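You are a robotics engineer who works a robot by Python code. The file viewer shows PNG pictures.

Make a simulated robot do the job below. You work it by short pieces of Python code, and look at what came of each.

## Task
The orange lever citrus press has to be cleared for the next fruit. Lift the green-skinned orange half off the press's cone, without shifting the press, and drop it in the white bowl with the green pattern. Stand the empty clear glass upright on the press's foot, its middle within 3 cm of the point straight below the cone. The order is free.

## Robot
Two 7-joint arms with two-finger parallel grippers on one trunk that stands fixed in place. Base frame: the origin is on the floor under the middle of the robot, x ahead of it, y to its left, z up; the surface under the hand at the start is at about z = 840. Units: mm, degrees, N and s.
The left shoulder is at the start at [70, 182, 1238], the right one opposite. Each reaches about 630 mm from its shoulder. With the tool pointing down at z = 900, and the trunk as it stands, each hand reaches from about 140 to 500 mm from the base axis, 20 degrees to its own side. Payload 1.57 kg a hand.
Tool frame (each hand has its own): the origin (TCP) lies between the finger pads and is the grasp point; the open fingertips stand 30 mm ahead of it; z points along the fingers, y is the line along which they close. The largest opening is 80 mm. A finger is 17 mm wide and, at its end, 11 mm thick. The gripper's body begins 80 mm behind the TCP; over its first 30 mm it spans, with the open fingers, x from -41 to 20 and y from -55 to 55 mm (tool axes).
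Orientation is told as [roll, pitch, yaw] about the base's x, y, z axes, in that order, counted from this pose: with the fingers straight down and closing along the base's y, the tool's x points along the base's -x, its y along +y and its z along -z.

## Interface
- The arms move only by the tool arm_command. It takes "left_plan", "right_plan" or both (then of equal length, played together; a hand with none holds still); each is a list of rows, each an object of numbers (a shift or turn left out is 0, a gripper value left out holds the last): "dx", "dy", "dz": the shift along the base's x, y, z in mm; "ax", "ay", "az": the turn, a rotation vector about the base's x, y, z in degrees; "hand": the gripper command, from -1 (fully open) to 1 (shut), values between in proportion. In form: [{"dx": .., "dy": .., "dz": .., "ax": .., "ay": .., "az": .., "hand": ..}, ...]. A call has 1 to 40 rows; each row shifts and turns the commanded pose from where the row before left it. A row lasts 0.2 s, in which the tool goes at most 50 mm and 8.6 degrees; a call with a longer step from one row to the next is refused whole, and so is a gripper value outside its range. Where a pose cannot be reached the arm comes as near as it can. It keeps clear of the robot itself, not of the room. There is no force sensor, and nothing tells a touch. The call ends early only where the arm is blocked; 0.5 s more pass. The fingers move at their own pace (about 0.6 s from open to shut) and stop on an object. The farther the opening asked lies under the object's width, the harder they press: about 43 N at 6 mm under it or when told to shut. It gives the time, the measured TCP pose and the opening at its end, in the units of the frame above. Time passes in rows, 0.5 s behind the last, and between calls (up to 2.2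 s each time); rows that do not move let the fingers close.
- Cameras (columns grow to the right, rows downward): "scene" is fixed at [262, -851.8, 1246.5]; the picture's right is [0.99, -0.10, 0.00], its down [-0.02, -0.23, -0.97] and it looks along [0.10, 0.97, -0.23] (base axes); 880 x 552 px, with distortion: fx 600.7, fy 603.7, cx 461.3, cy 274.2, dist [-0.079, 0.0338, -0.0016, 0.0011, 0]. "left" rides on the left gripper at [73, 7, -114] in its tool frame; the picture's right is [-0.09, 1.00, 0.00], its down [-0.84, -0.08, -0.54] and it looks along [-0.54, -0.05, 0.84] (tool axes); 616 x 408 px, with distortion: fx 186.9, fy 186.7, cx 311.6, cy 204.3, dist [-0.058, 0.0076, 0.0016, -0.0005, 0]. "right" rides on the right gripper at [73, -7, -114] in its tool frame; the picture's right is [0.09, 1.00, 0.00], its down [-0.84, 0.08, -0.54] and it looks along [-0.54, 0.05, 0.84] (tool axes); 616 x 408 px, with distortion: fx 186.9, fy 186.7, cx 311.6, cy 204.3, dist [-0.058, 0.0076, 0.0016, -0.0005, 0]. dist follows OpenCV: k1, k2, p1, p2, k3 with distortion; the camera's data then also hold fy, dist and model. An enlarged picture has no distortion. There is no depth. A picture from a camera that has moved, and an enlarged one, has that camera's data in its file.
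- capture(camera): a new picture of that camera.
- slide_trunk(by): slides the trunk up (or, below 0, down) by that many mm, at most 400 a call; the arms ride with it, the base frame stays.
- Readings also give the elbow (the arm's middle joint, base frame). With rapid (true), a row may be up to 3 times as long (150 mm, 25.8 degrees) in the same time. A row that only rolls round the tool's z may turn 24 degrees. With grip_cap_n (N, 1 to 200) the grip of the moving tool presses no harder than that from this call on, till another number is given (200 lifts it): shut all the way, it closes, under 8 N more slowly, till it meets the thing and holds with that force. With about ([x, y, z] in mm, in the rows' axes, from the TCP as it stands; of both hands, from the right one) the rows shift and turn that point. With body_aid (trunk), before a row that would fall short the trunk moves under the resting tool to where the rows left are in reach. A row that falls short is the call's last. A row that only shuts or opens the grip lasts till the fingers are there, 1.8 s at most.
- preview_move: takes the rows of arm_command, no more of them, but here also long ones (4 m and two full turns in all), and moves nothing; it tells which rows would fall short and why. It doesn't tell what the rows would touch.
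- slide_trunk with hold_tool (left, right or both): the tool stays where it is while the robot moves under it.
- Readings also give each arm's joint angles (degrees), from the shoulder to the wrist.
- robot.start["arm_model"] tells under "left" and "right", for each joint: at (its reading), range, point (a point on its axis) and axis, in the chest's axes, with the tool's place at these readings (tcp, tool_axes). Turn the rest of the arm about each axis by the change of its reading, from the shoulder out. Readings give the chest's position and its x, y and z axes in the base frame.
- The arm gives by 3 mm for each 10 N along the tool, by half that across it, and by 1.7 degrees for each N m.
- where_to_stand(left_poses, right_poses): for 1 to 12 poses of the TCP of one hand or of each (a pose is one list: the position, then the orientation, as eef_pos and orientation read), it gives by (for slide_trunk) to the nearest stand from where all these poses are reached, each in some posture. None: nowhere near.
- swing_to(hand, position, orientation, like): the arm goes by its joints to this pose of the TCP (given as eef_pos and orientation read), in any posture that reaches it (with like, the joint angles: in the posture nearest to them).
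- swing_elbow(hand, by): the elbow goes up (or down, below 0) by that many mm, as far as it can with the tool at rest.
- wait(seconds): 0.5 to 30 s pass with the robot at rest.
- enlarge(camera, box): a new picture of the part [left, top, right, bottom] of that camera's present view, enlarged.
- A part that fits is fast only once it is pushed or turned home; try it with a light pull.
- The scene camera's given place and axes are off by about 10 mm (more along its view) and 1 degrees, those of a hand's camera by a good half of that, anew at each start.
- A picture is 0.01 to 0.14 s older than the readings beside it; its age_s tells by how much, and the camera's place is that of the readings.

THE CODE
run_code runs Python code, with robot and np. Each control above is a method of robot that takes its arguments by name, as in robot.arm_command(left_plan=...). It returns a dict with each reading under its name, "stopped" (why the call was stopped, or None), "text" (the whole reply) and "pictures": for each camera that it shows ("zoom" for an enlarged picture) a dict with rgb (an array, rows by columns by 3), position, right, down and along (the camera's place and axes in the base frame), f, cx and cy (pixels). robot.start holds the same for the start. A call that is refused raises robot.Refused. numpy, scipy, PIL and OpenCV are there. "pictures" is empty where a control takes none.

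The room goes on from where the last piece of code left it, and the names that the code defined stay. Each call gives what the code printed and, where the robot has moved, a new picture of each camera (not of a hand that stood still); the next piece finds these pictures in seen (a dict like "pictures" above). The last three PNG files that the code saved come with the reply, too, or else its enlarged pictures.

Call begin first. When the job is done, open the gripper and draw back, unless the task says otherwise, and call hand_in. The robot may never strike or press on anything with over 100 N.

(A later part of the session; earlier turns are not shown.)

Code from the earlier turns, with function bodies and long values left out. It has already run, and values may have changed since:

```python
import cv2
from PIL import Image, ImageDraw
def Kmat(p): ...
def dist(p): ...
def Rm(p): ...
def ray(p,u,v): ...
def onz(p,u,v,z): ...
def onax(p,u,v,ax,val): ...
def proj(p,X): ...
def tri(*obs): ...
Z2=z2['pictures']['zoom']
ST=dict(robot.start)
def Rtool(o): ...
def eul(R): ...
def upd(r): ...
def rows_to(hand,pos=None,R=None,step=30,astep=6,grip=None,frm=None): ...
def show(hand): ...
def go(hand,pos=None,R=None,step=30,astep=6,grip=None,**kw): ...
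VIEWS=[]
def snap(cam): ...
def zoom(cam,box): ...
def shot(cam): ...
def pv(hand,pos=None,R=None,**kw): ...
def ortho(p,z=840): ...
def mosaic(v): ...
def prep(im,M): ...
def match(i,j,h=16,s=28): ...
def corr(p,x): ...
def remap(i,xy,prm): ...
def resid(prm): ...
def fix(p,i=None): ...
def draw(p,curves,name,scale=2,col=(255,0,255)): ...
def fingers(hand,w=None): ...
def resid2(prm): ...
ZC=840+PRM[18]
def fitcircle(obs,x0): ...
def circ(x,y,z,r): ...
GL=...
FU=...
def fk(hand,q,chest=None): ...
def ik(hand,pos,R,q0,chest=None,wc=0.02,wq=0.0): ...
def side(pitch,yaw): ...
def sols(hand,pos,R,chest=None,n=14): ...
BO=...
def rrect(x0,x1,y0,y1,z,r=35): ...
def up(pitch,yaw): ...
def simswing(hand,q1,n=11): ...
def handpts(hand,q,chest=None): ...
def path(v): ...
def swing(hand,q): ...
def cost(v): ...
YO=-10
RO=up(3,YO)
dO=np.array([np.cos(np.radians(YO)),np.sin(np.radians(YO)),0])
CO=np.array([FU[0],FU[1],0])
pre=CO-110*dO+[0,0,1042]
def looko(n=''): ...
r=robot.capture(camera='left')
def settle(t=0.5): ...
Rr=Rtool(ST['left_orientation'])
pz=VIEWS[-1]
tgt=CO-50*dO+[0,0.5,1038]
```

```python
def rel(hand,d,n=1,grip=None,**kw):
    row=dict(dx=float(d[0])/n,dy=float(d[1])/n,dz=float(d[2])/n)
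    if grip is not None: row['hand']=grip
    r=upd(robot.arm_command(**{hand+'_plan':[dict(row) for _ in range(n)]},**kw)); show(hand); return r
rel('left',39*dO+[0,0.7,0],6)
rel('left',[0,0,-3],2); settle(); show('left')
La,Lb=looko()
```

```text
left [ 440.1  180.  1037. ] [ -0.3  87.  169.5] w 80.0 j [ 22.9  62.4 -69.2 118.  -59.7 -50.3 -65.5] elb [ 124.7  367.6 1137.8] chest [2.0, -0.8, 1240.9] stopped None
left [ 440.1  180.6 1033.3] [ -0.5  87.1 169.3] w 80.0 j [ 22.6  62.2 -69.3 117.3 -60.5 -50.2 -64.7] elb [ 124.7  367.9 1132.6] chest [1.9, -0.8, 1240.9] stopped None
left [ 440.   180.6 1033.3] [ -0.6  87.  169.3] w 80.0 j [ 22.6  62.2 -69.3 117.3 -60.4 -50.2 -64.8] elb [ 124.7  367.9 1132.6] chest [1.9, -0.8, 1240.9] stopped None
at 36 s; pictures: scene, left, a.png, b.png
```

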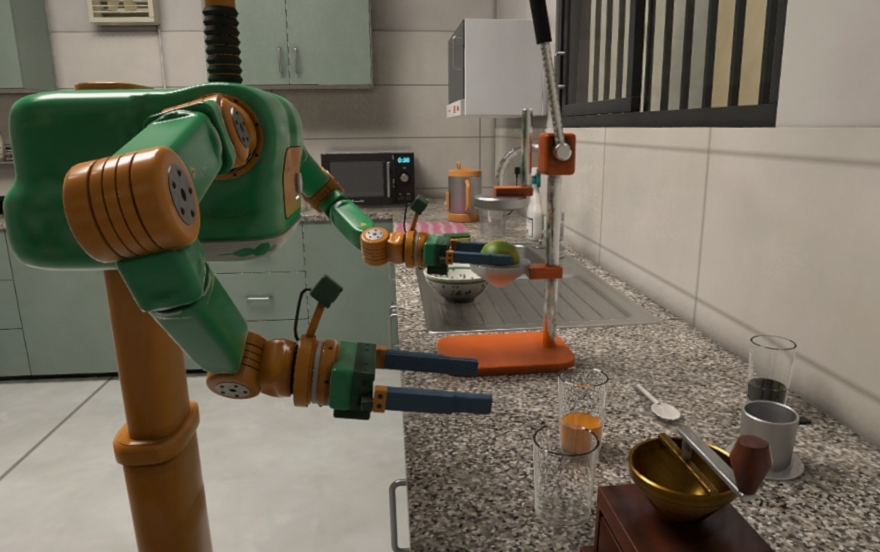

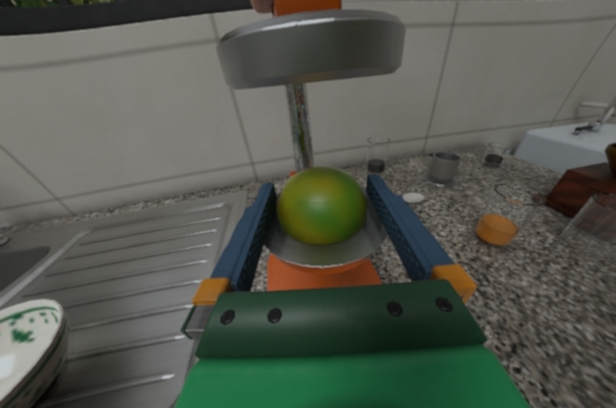

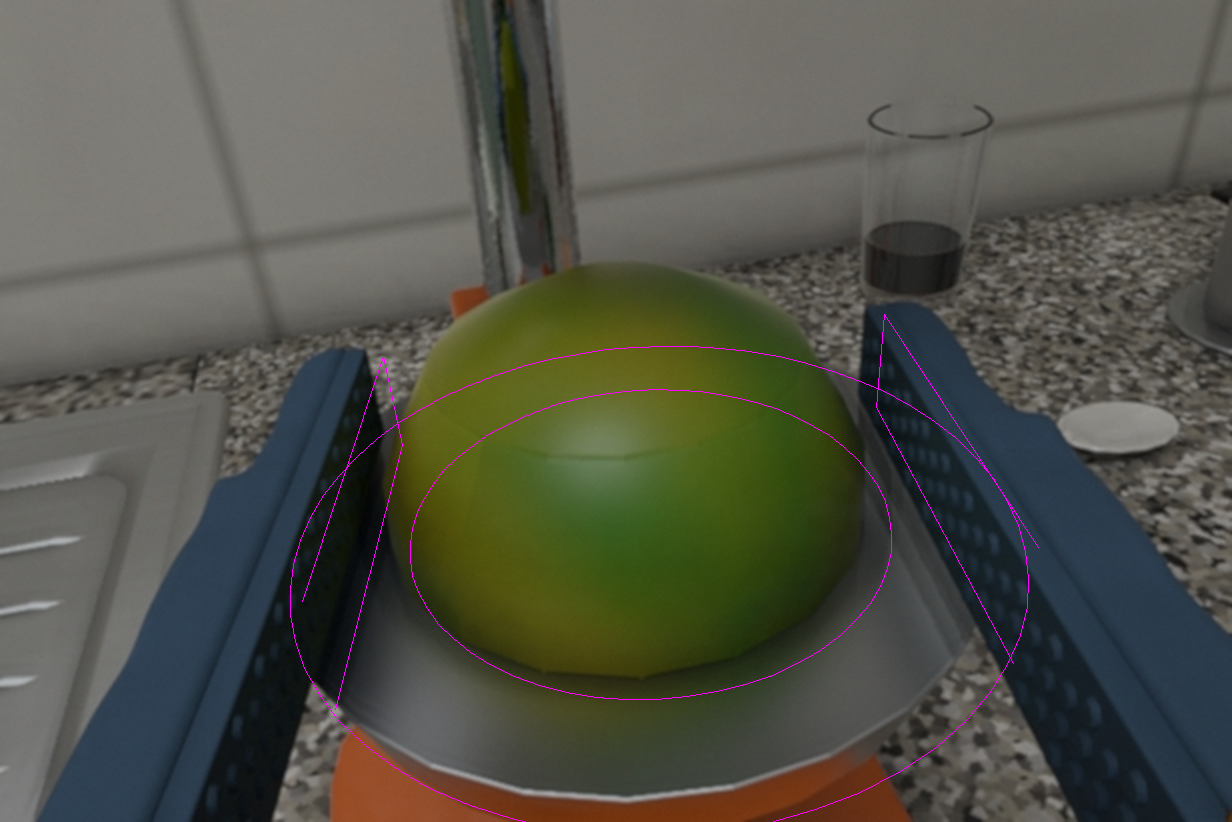

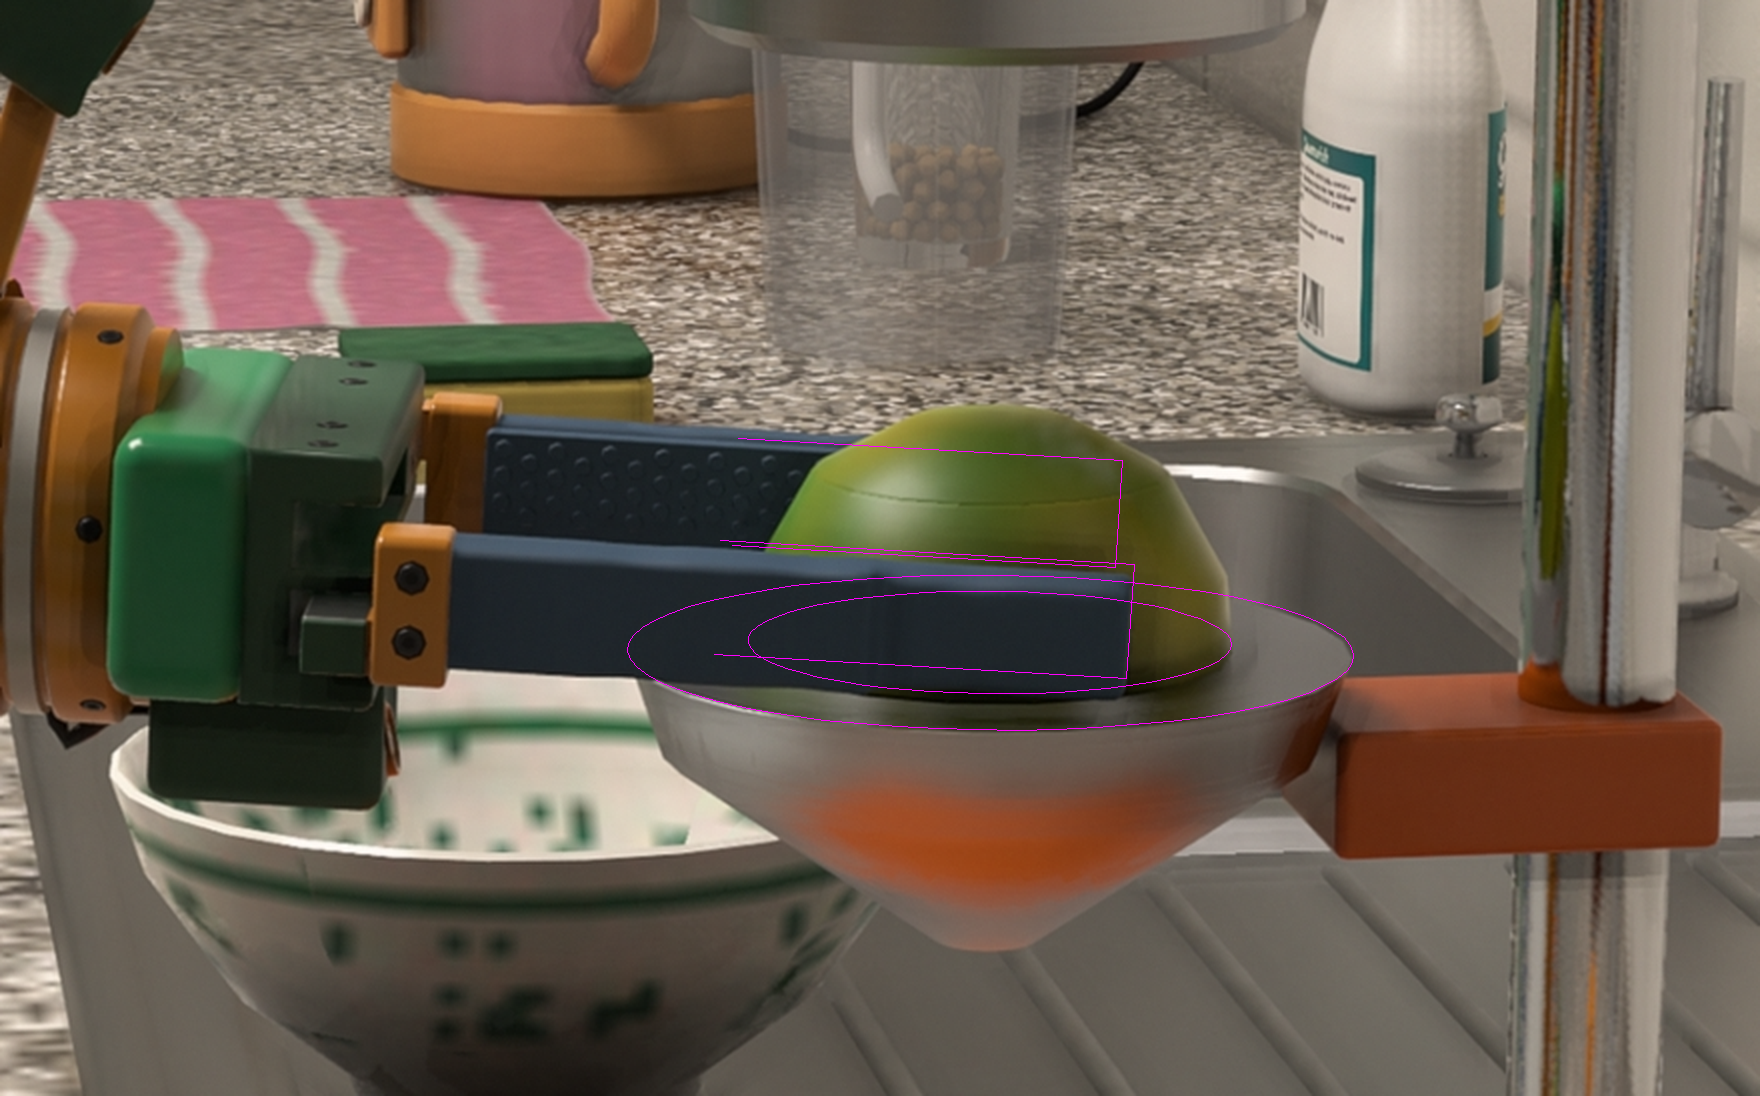

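```python
rel('left',[0.2,0.9,-1.5],1)
upd(robot.arm_command(left_plan=[dict(hand=1)]+[{'dz':0}]*4,grip_cap_n=12)); show('left'); settle(); show('left')
a=zoom('left',[220,120,420,270]); b=zoom('scene',[420,185,560,300])
```

```text
left [ 441.9  180.6 1032.7] [ -0.5  86.9 169.2] w 80.0 j [ 22.5  62.  -69.4 117.  -60.7 -50.2 -64.6] elb [ 123.9  365.2 1131.9] chest [1.9, -0.8, 1240.9] stopped None
left [ 442.2  180.9 1032.7] [ -1.3  87.2 168.5] w 71.7 j [ 22.4  61.9 -69.3 116.8 -61.2 -50.2 -64.3] elb [ 123.9  365.2 1131.9] chest [2.1, -0.7, 1240.9] stopped None
left [ 442.2  180.9 1032.7] [ -1.3  87.2 168.6] w 71.7 j [ 22.4  61.9 -69.3 116.8 -61.2 -50.2 -64.3] elb [ 123.9  365.2 1131.9] chest [2.1, -0.7, 1240.9] stopped None
at 39 s; pictures: scene, left, 113_zoom.png, 114_zoom.png
```

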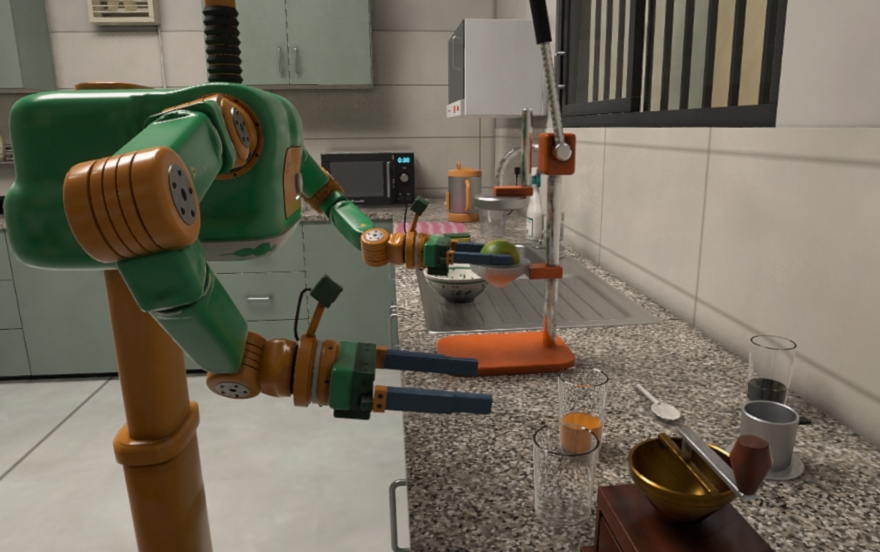

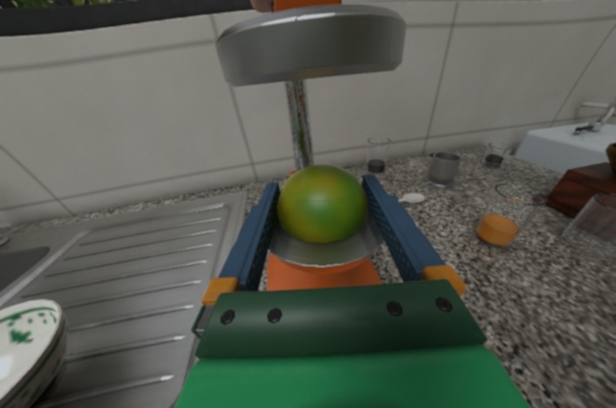

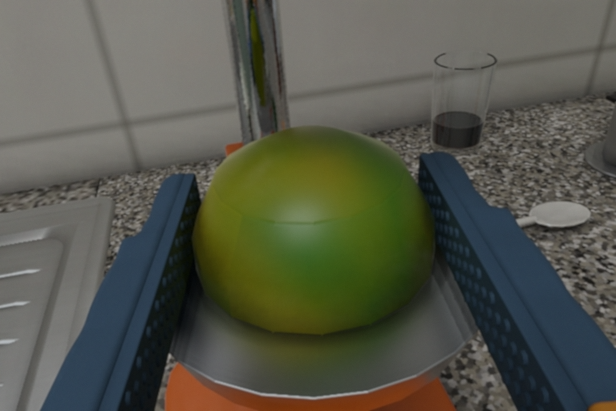

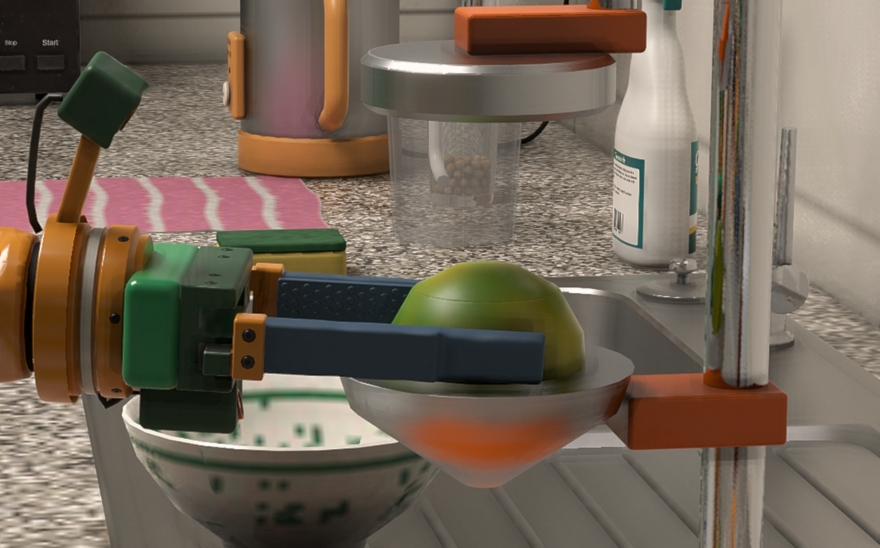

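```python
rel('left',[0,0,15],5); settle(); show('left')
a=zoom('left',[220,120,420,270]); b=zoom('scene',[420,185,560,300])
```

```text
left [ 440.9  181.  1046.9] [ -1.6  87.1 168.3] w 71.7 j [ 23.5  64.  -68.4 120.6 -57.3 -50.3 -67.2] elb [ 124.8  368.8 1140.8] chest [2.1, -0.7, 1240.9] stopped None
left [ 440.9  181.  1046.6] [ -1.4  87.2 168.3] w 71.7 j [ 23.5  64.  -68.4 120.5 -57.5 -50.3 -67.2] elb [ 124.8  368.8 1140.8] chest [2.1, -0.7, 1240.9] stopped None
at 41 s; pictures: scene, left, 118_zoom.png, 119_zoom.png
```

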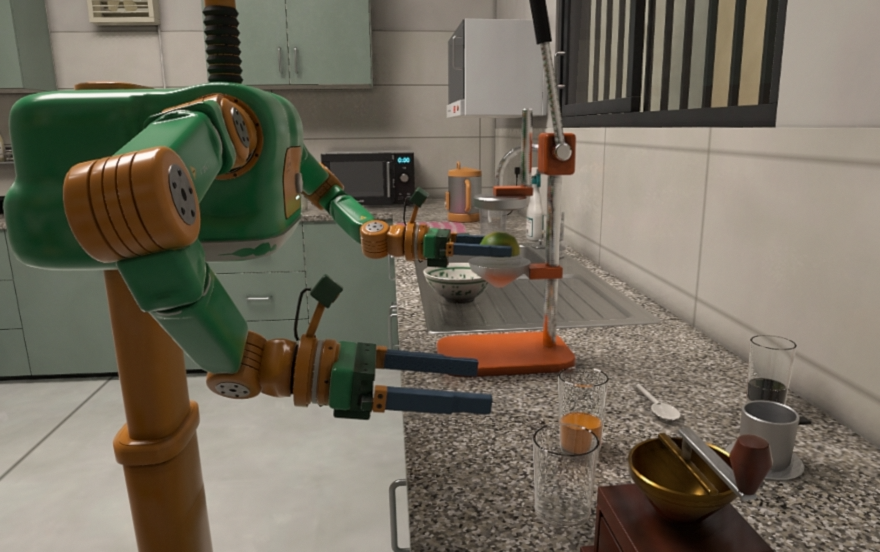

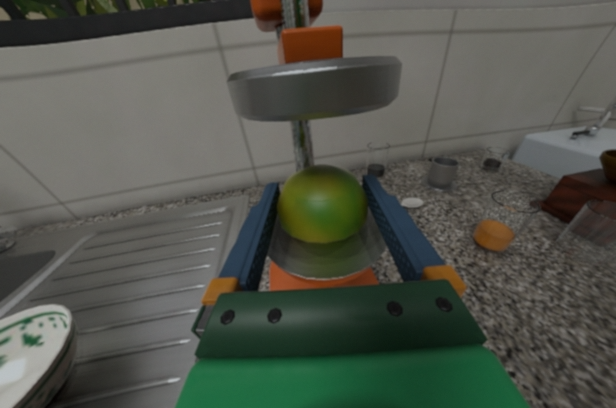

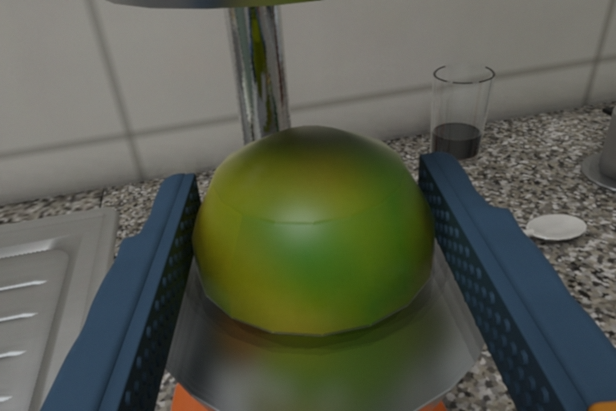

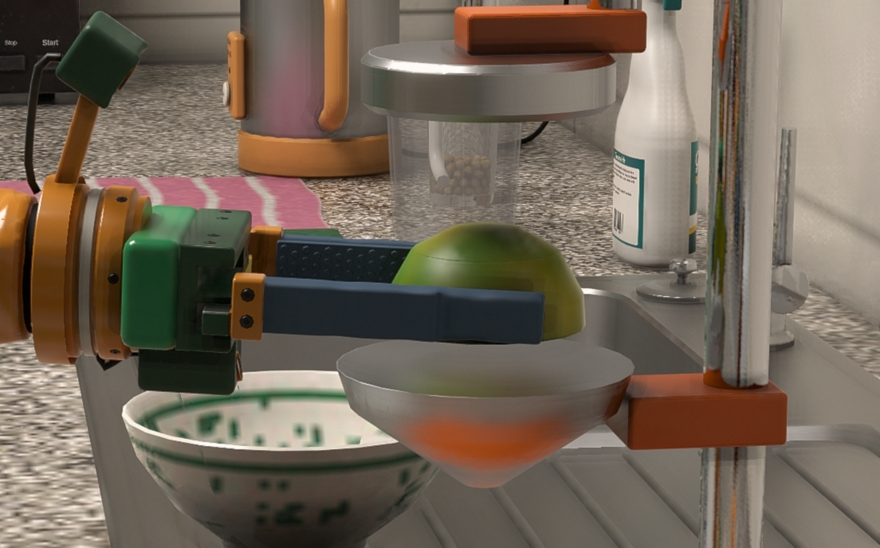

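```python
rel('left',[0,0,22],6); settle(); show('left')
a=zoom('left',[220,120,420,290]); b=zoom('scene',[420,185,560,300])
```

```text
left [ 440.3  181.4 1068.7] [ -1.1  87.1 168.7] w 71.7 j [ 25.5  66.9 -67.1 125.9 -51.3 -50.7 -71.5] elb [ 122.4  375.  1149.2] chest [2.1, -0.7, 1240.9] stopped None
left [ 438.8  181.6 1069.2] [ -1.4  87.1 168.4] w 71.7 j [ 25.3  67.  -67.2 125.9 -51.6 -50.8 -71.3] elb [ 121.5  375.6 1151.2] chest [2.1, -0.7, 1240.9] stopped None
at 43 s; pictures: scene, left, 123_zoom.png, 124_zoom.png
```

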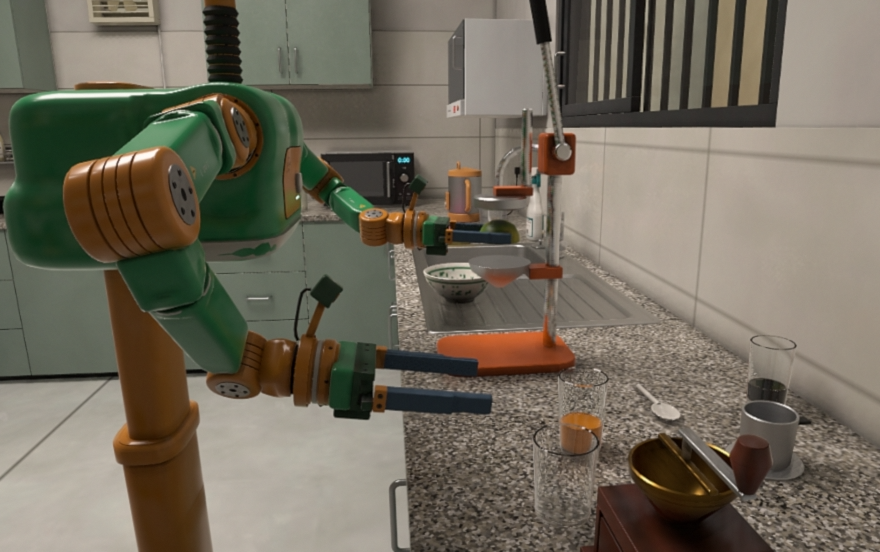

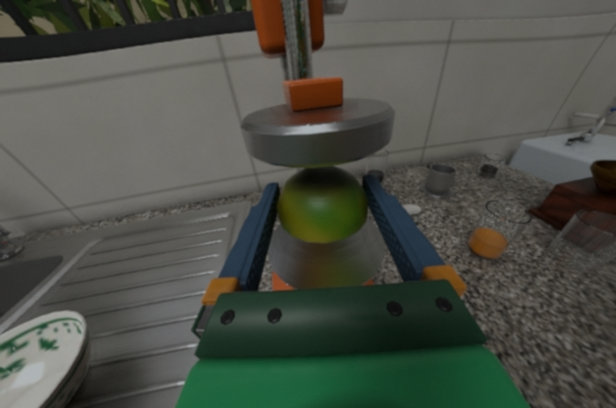

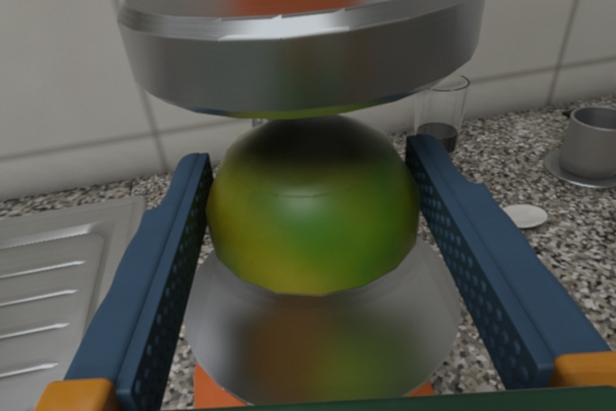

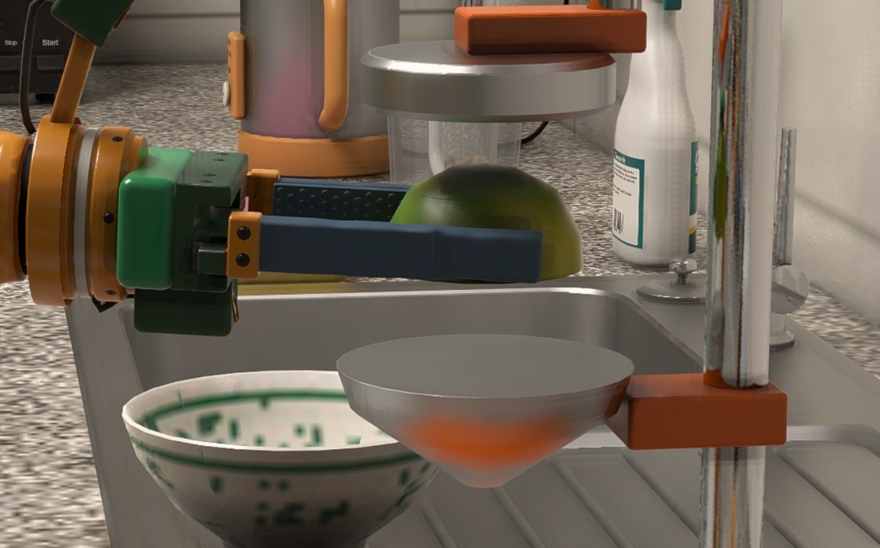

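```python
rel('left',[-75,40,-6],8)
rel('left',[0,150,0],8)
settle(); show('left')
for P_,R_ in [([414,570,960],up(50,48)),([414,570,897],up(50,48))]:
    print(robot.where_to_stand(left_poses=[list(map(float,P_))+[float(x) for x in eul(R_)]])['text'])
pv('left',[380,500,1040],up(30,35))
```

```text
left [ 365.7  222.4 1063.1] [ -0.4  87.2 169.4] w 71.7 j [ 10.7  84.8 -72.2 134.4 -72.8 -61.  -51.9] elb [  85.8  398.6 1198.8] chest [1.1, -0.1, 1242.0] stopped None
left [ 363.3  372.7 1064.1] [  0.8  87.1 170.9] w 71.7 j [  7.6 100.4 -73.3 104.1 -96.  -63.   -0.2] elb [  75.1  402.9 1257.8] chest [2.2, 0.9, 1240.2] stopped None
left [ 363.3  372.5 1064.1] [  0.8  87.1 170.9] w 71.7 j [  7.6 100.4 -73.3 104.1 -96.1 -63.   -0.1] elb [  75.1  402.9 1257.8] chest [2.2, 0.8, 1240.2] stopped None
by: -100.0
by: -200.0
every row is in reach
at 48 s; pictures: scene, left
```

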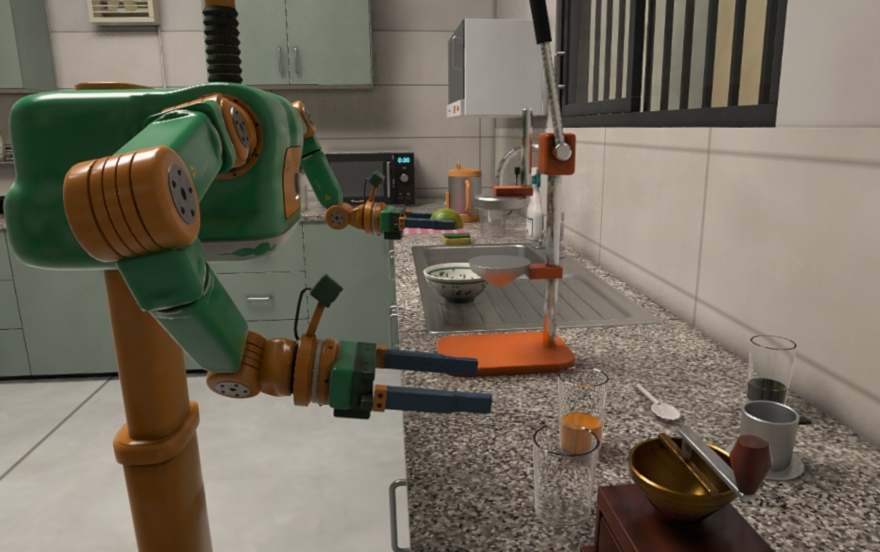

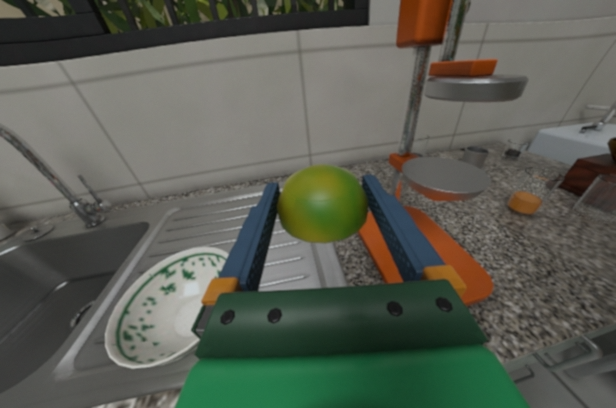

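```python
if pv('left',[414,568,1000],up(22,45),step=20,astep=4): go('left',[414,568,1000],up(22,45),step=20,astep=4)
if pv('right',[335,-283,930],up(8,0),step=20): go('right',[335,-283,930],up(8,0),step=20)
r=upd(robot.slide_trunk(by=-120,hold_tool='both')); show('left'); show('right')
snap('left'); a=fix(zoom('left',[160,110,480,320])); draw(a,[circ(*BO)],'a.png')
```

```text
every row is in reach
left [417.1 566.9 998.6] [   0.8   68.1 -134.3] w 71.7 j [ 26.1  77.2 -57.7  74.7 -11.2 -36.7 -63.7] elb [ 110.6  390.7 1185.1] chest [2.6, 1.1, 1240.2] stopped None
every row is in reach
right [ 334.9 -282.5  928.7] [   1.3   82.  -178.8] w 79.9 j [ 13.5  66.9 -93.1  99.6 -79.  -75.1 -34. ] elb [  94.4 -372.  1137.2] chest [2.5, 1.6, 1240.8] stopped None
left [415.8 567.1 998.5] [   0.5   68.2 -134.6] w 71.7 j [ 41.2  94.1 -55.9  91.9  19.1 -41.5 -92. ] elb [  81.   399.9 1124.9] chest [1.6, 1.1, 1121.8] stopped None
right [ 334.6 -282.7  929.2] [ -1.6  81.9 178.6] w 79.9 j [ 19.6  94.3 -90.8 136.  -71.5 -70.3 -44.7] elb [  72.  -397.9 1113.5] chest [1.6, 1.1, 1121.8] stopped None
at 55 s; pictures: scene, right, left, a.png
```

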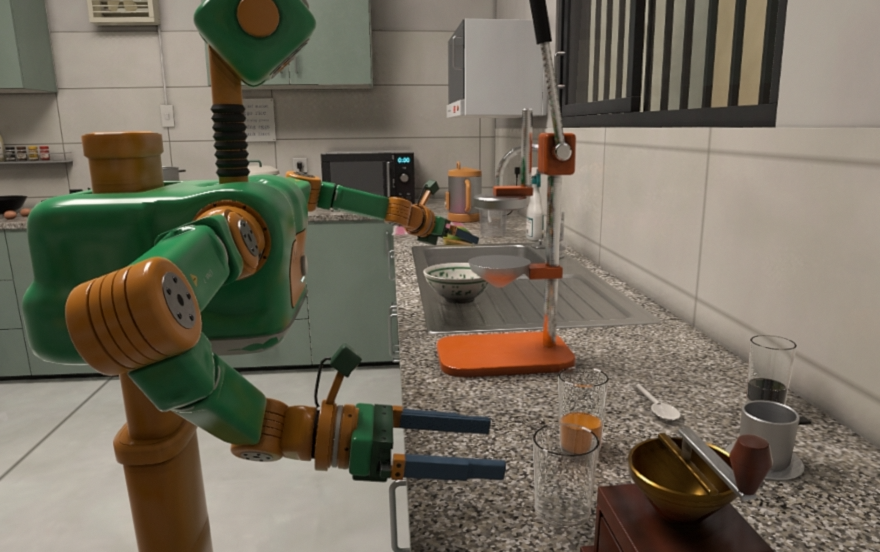

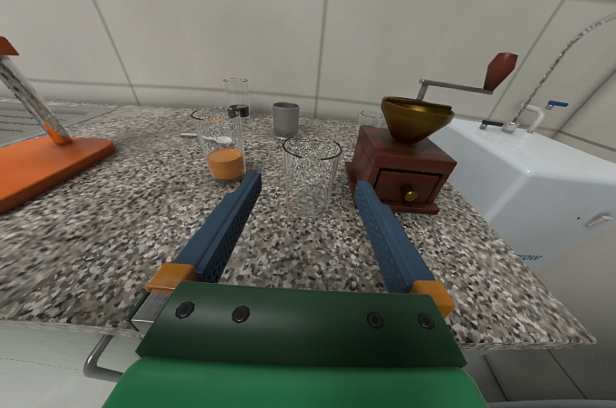

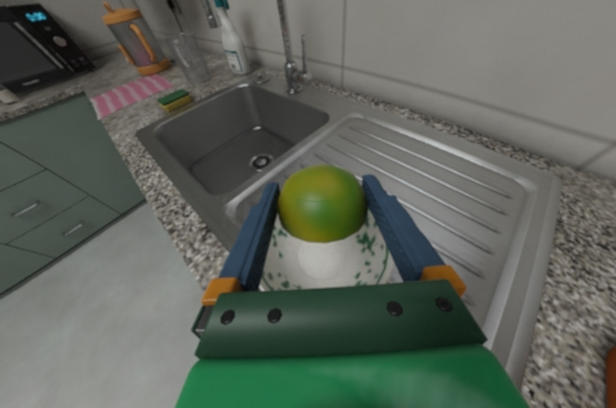

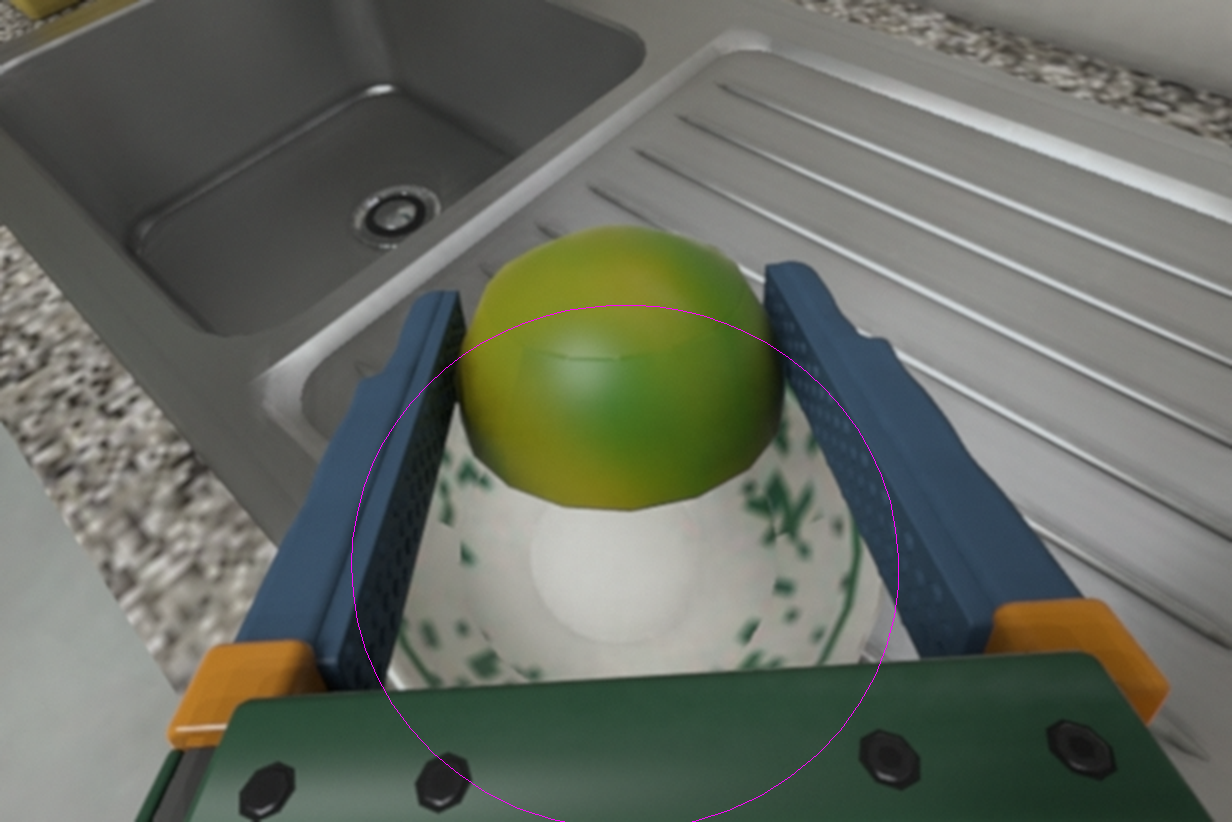

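```python
if pv('left',[416,573,945],up(38,45),step=15,astep=4): go('left',[416,573,945],up(38,45),step=15,astep=4)
if pv('left',[416,573,906],None,step=8): go('left',[416,573,906],None,step=8)
b=zoom('scene',[380,210,520,320]); a=zoom('left',[160,110,480,320])
```

```text
every row is in reach
left [415.5 574.6 944.9] [   0.    51.7 -135. ] w 71.7 j [  44.    84.6  -51.3   75.2   47.9  -43.2 -125.6] elb [ 105.2  396.7 1105.8] chest [1.7, 1.1, 1121.9] stopped None
every row is in reach
left [415.  572.  905.2] [   0.    51.8 -135. ] w 71.7 j [  39.2   81.6  -53.8   72.2   41.9  -37.1 -118.1] elb [ 112.3  396.3 1089. ] chest [1.8, 1.2, 1121.9] stopped None
at 58 s; pictures: scene, left, 145_zoom.png, 146_zoom.png
```

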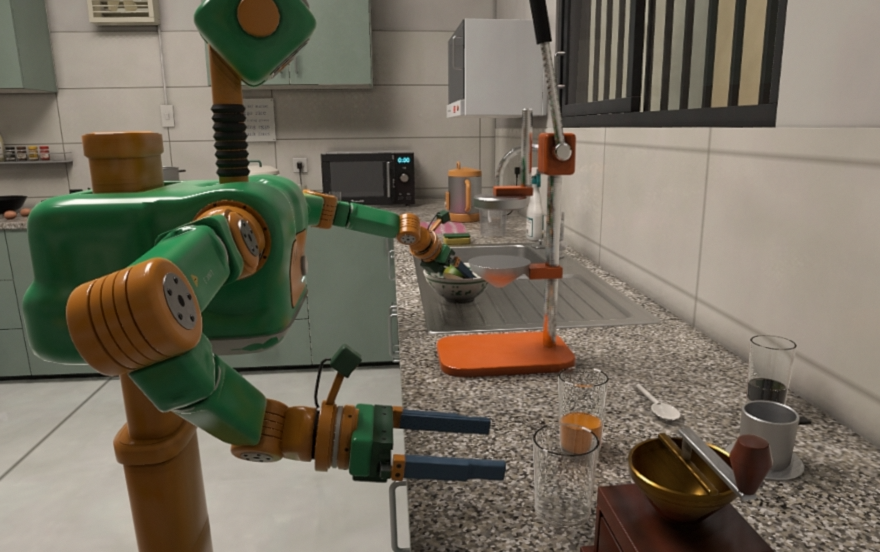

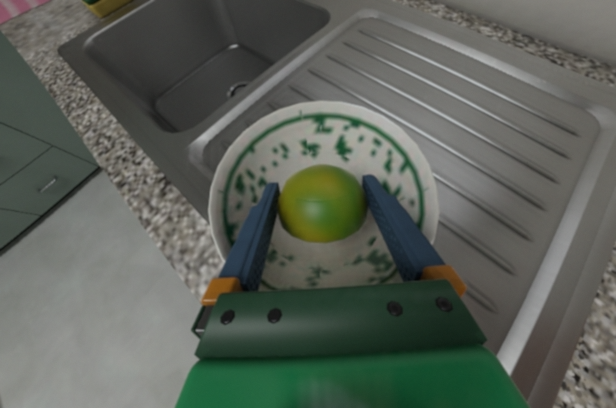

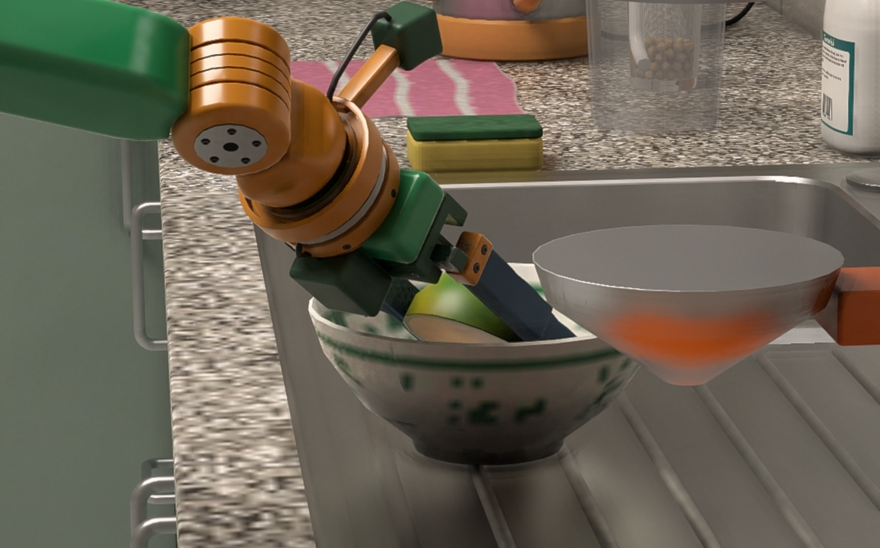

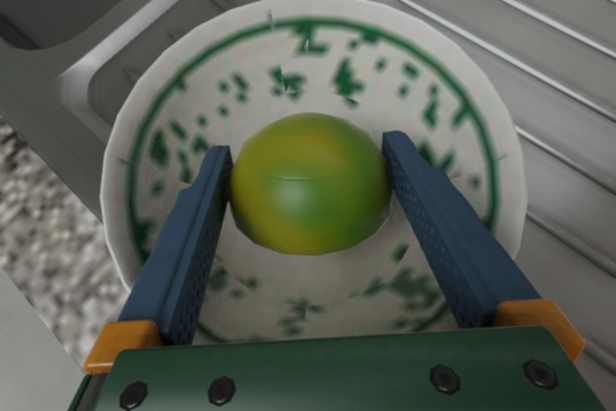

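```python
upd(robot.arm_command(left_plan=[dict(hand=-1)]+[{'dz':0}]*4)); show('left')
a=zoom('left',[160,90,480,320])
rel('left',[-15,-15,90],6)
a=zoom('left',[160,110,480,320])
```

```text
left [417.8 572.4 906.2] [   0.    51.7 -135.1] w 80.1 j [  39.5   81.2  -53.7   71.8   42.2  -37.3 -118.7] elb [ 113.9  395.8 1091.9] chest [1.6, 0.9, 1121.9] stopped None
left [402.5 555.  996.3] [   0.    51.7 -135.1] w 80.1 j [  45.8   92.9  -46.7   88.    52.   -52.8 -125.1] elb [  84.1  399.7 1129.7] chest [1.3, 0.7, 1121.9] stopped None
at 61 s; pictures: scene, left, 149_zoom.png, 151_zoom.png
```

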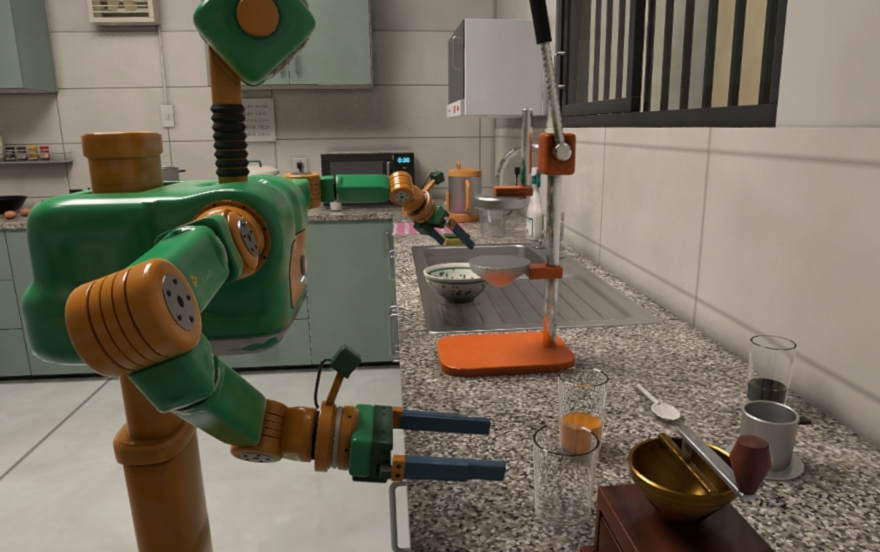

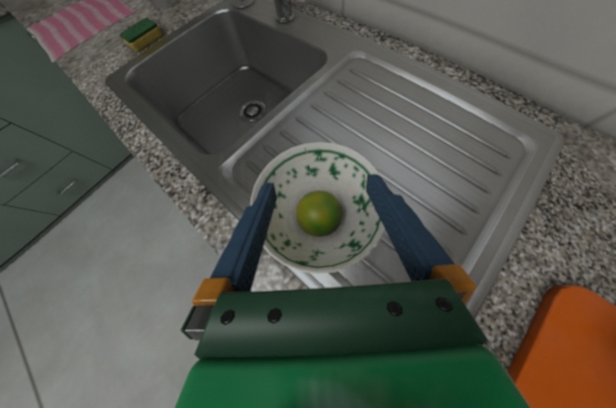

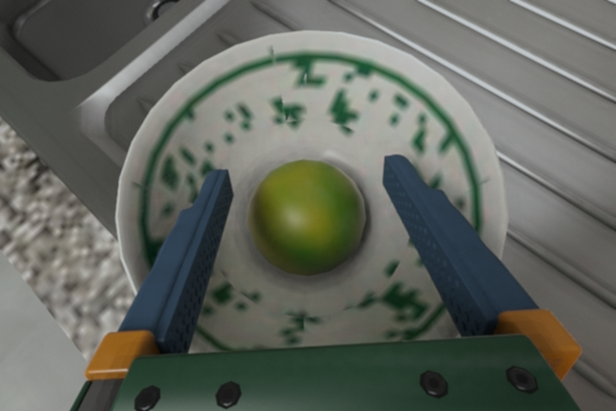

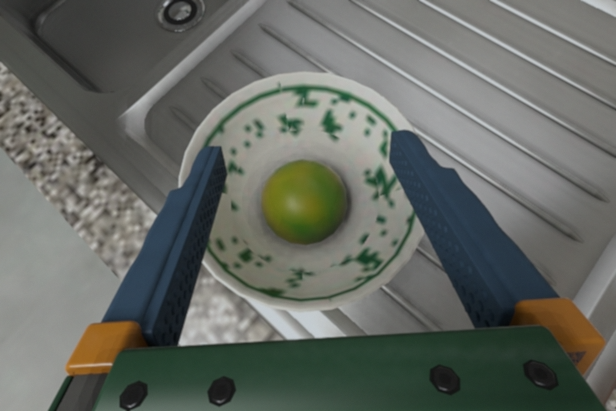

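```python
if pv('left',[370,420,1000],up(12,-10)): go('left',[370,420,1000],up(12,-10))
RG=up(7,0)
if pv('right',[360,-283,900],RG,step=12): go('right',[360,-283,900],RG,step=12)
def chain(hand,wps,step=30,astep=5):
    frm=(np.array(ST[hand+'_eef_pos']),Rtool(ST[hand+'_orientation']));rows=[]
    for P_,R_ in wps:
        rows+=rows_to(hand,P_,R_,step,astep,frm=frm); frm=(np.array(P_,float),R_)
    return rows
YP=40; dP=np.array([np.cos(np.radians(YP)),np.sin(np.radians(YP)),0])
PL=np.array([FU[0],FU[1],0])-8*dP
W=[([430,-283,900],RG),([430,-283,930],RG),([375,-230,930],up(7,10)),([365,-50,930],up(7,YP)),(PL-100*dP+[0,0,930],up(7,YP)),(PL+[0,0,930],up(7,YP)),(PL+[0,0,917],up(7,YP))]
print(robot.preview_move(right_plan=chain('right',W,45,8))['text'])
def lookg():
    snap('right'); a=fix(zoom('right',[210,100,420,290])); b=fix(zoom('scene',[460,390,660,552]),7)
    cur=[circ(*GL),circ(GL[0],GL[1],ZC,31)]+fingers('right')
    draw(a,cur,'a.png');draw(b,cur,'b.png',scale=1); return a,b
_=lookg()
```

```text
every row is in reach
left [368.5 421.2 998.4] [ -0.5  78.1 169.7] w 80.1 j [  87.3  116.5 -109.5  101.1   15.2   25.9 -115.9] elb [  -9.3  386.5 1120.4] chest [0.9, 1.0, 1121.7] stopped None
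every row is in reach
right [ 359.7 -282.1  899.7] [ -0.2  83.3 180. ] w 79.9 j [ 20.9  84.  -88.8 124.4 -70.5 -68.3 -44.1] elb [  87.1 -398.  1079.7] chest [1.2, 1.0, 1121.7] stopped None
every row is in reach
at 65 s; pictures: scene, right, left, a.png, b.png
```

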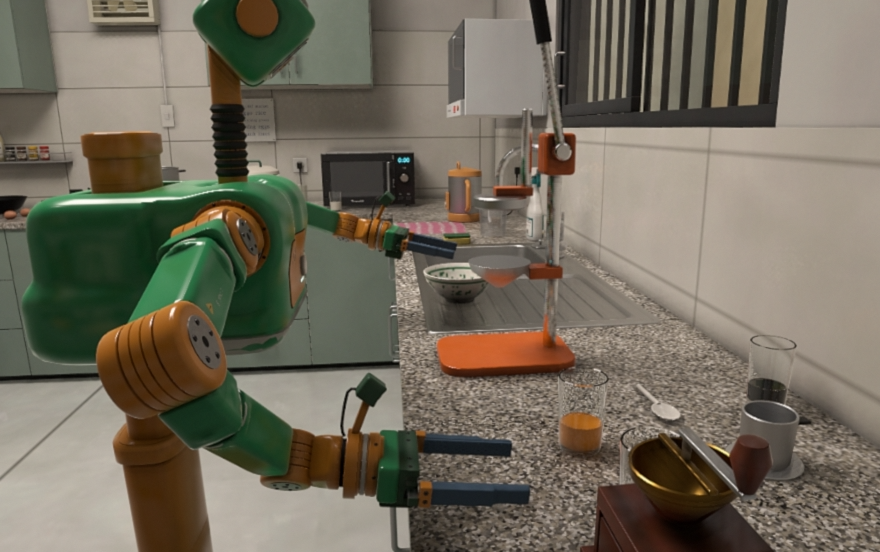

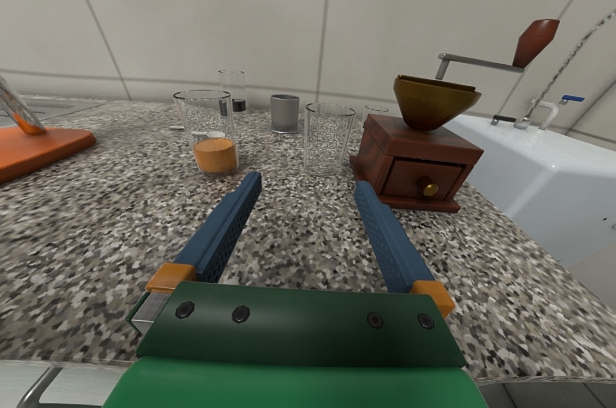

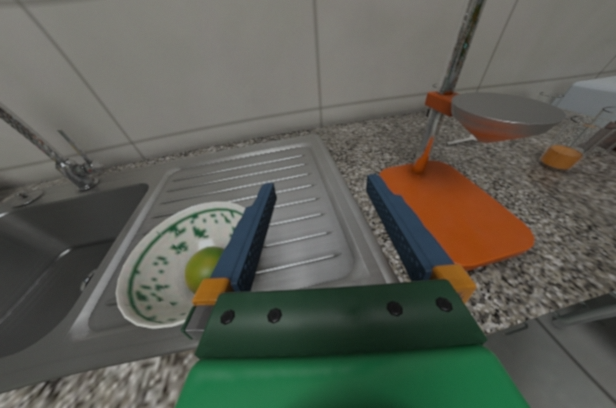

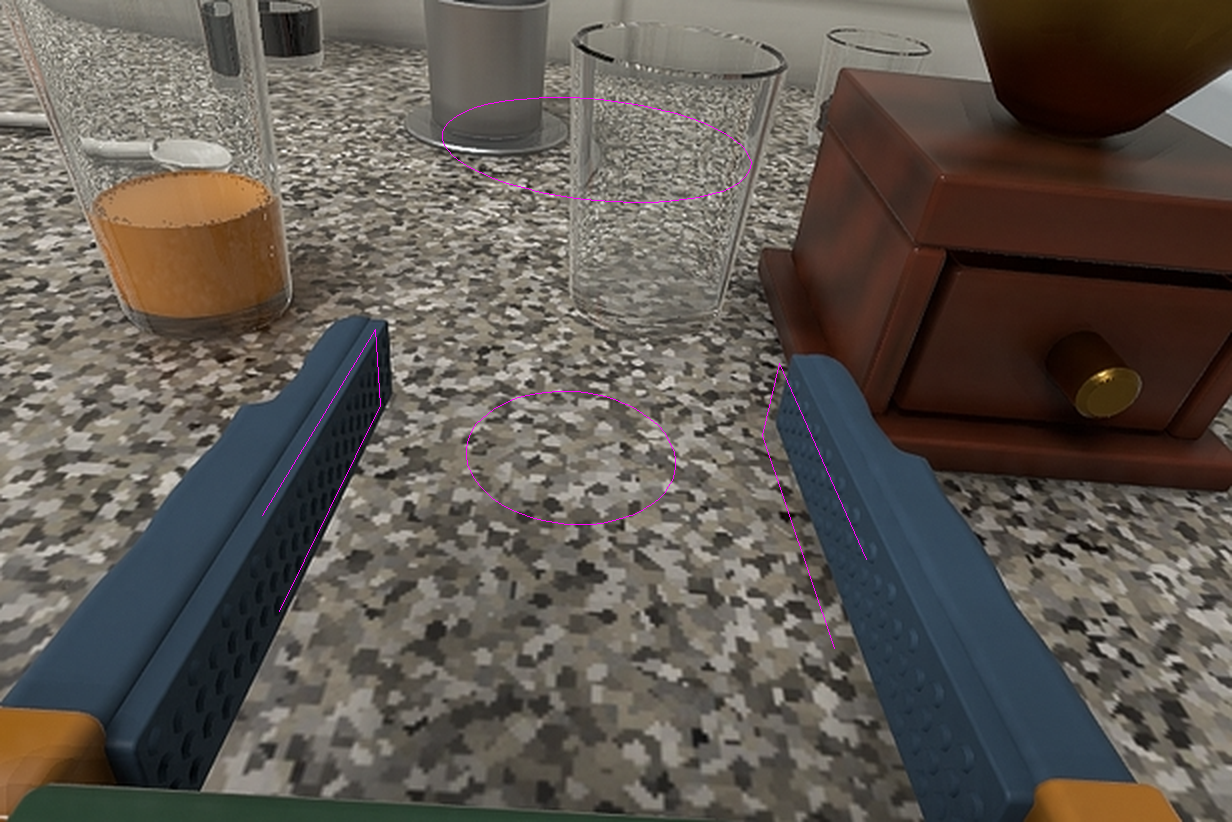

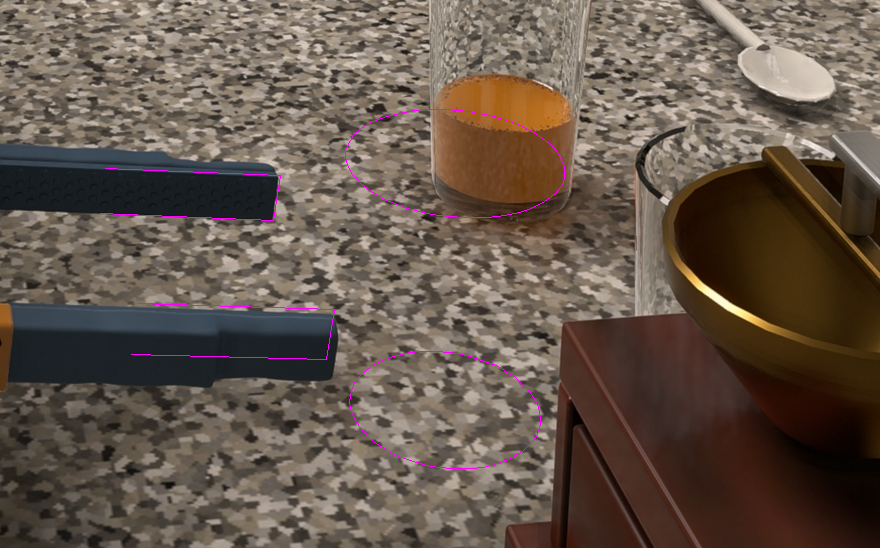

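```python
settle(1.0); show('right')
snap('right')
Ga=fix(zoom('right',[270,70,420,200])); Gb=fix(zoom('scene',[480,320,820,552]),7); Gc=fix(zoom('scene',[600,405,720,500]),7)
draw(Ga,[],'a.png'); draw(Gc,[],'c.png')
d=np.abs(cv2.GaussianBlur(Gb['rgb'],(0,0),1.5).astype(int)-cv2.GaussianBlur(Z2['rgb'],(0,0),1.5).astype(int)).max(2)
Image.fromarray(np.vstack([Gb['rgb'],np.repeat(np.clip(d*4,0,255).astype(np.uint8)[...,None],3,2)])).save('b.png')
```

```text
right [ 359.4 -282.2  899.8] [ -0.2  83.1 180. ] w 79.9 j [ 20.9  84.1 -88.8 124.5 -70.4 -68.2 -44.2] elb [  85.6 -395.8 1080.9] chest [1.0, 1.0, 1121.7] stopped None
at 66 s; pictures: scene, a.png, c.png, b.png
```

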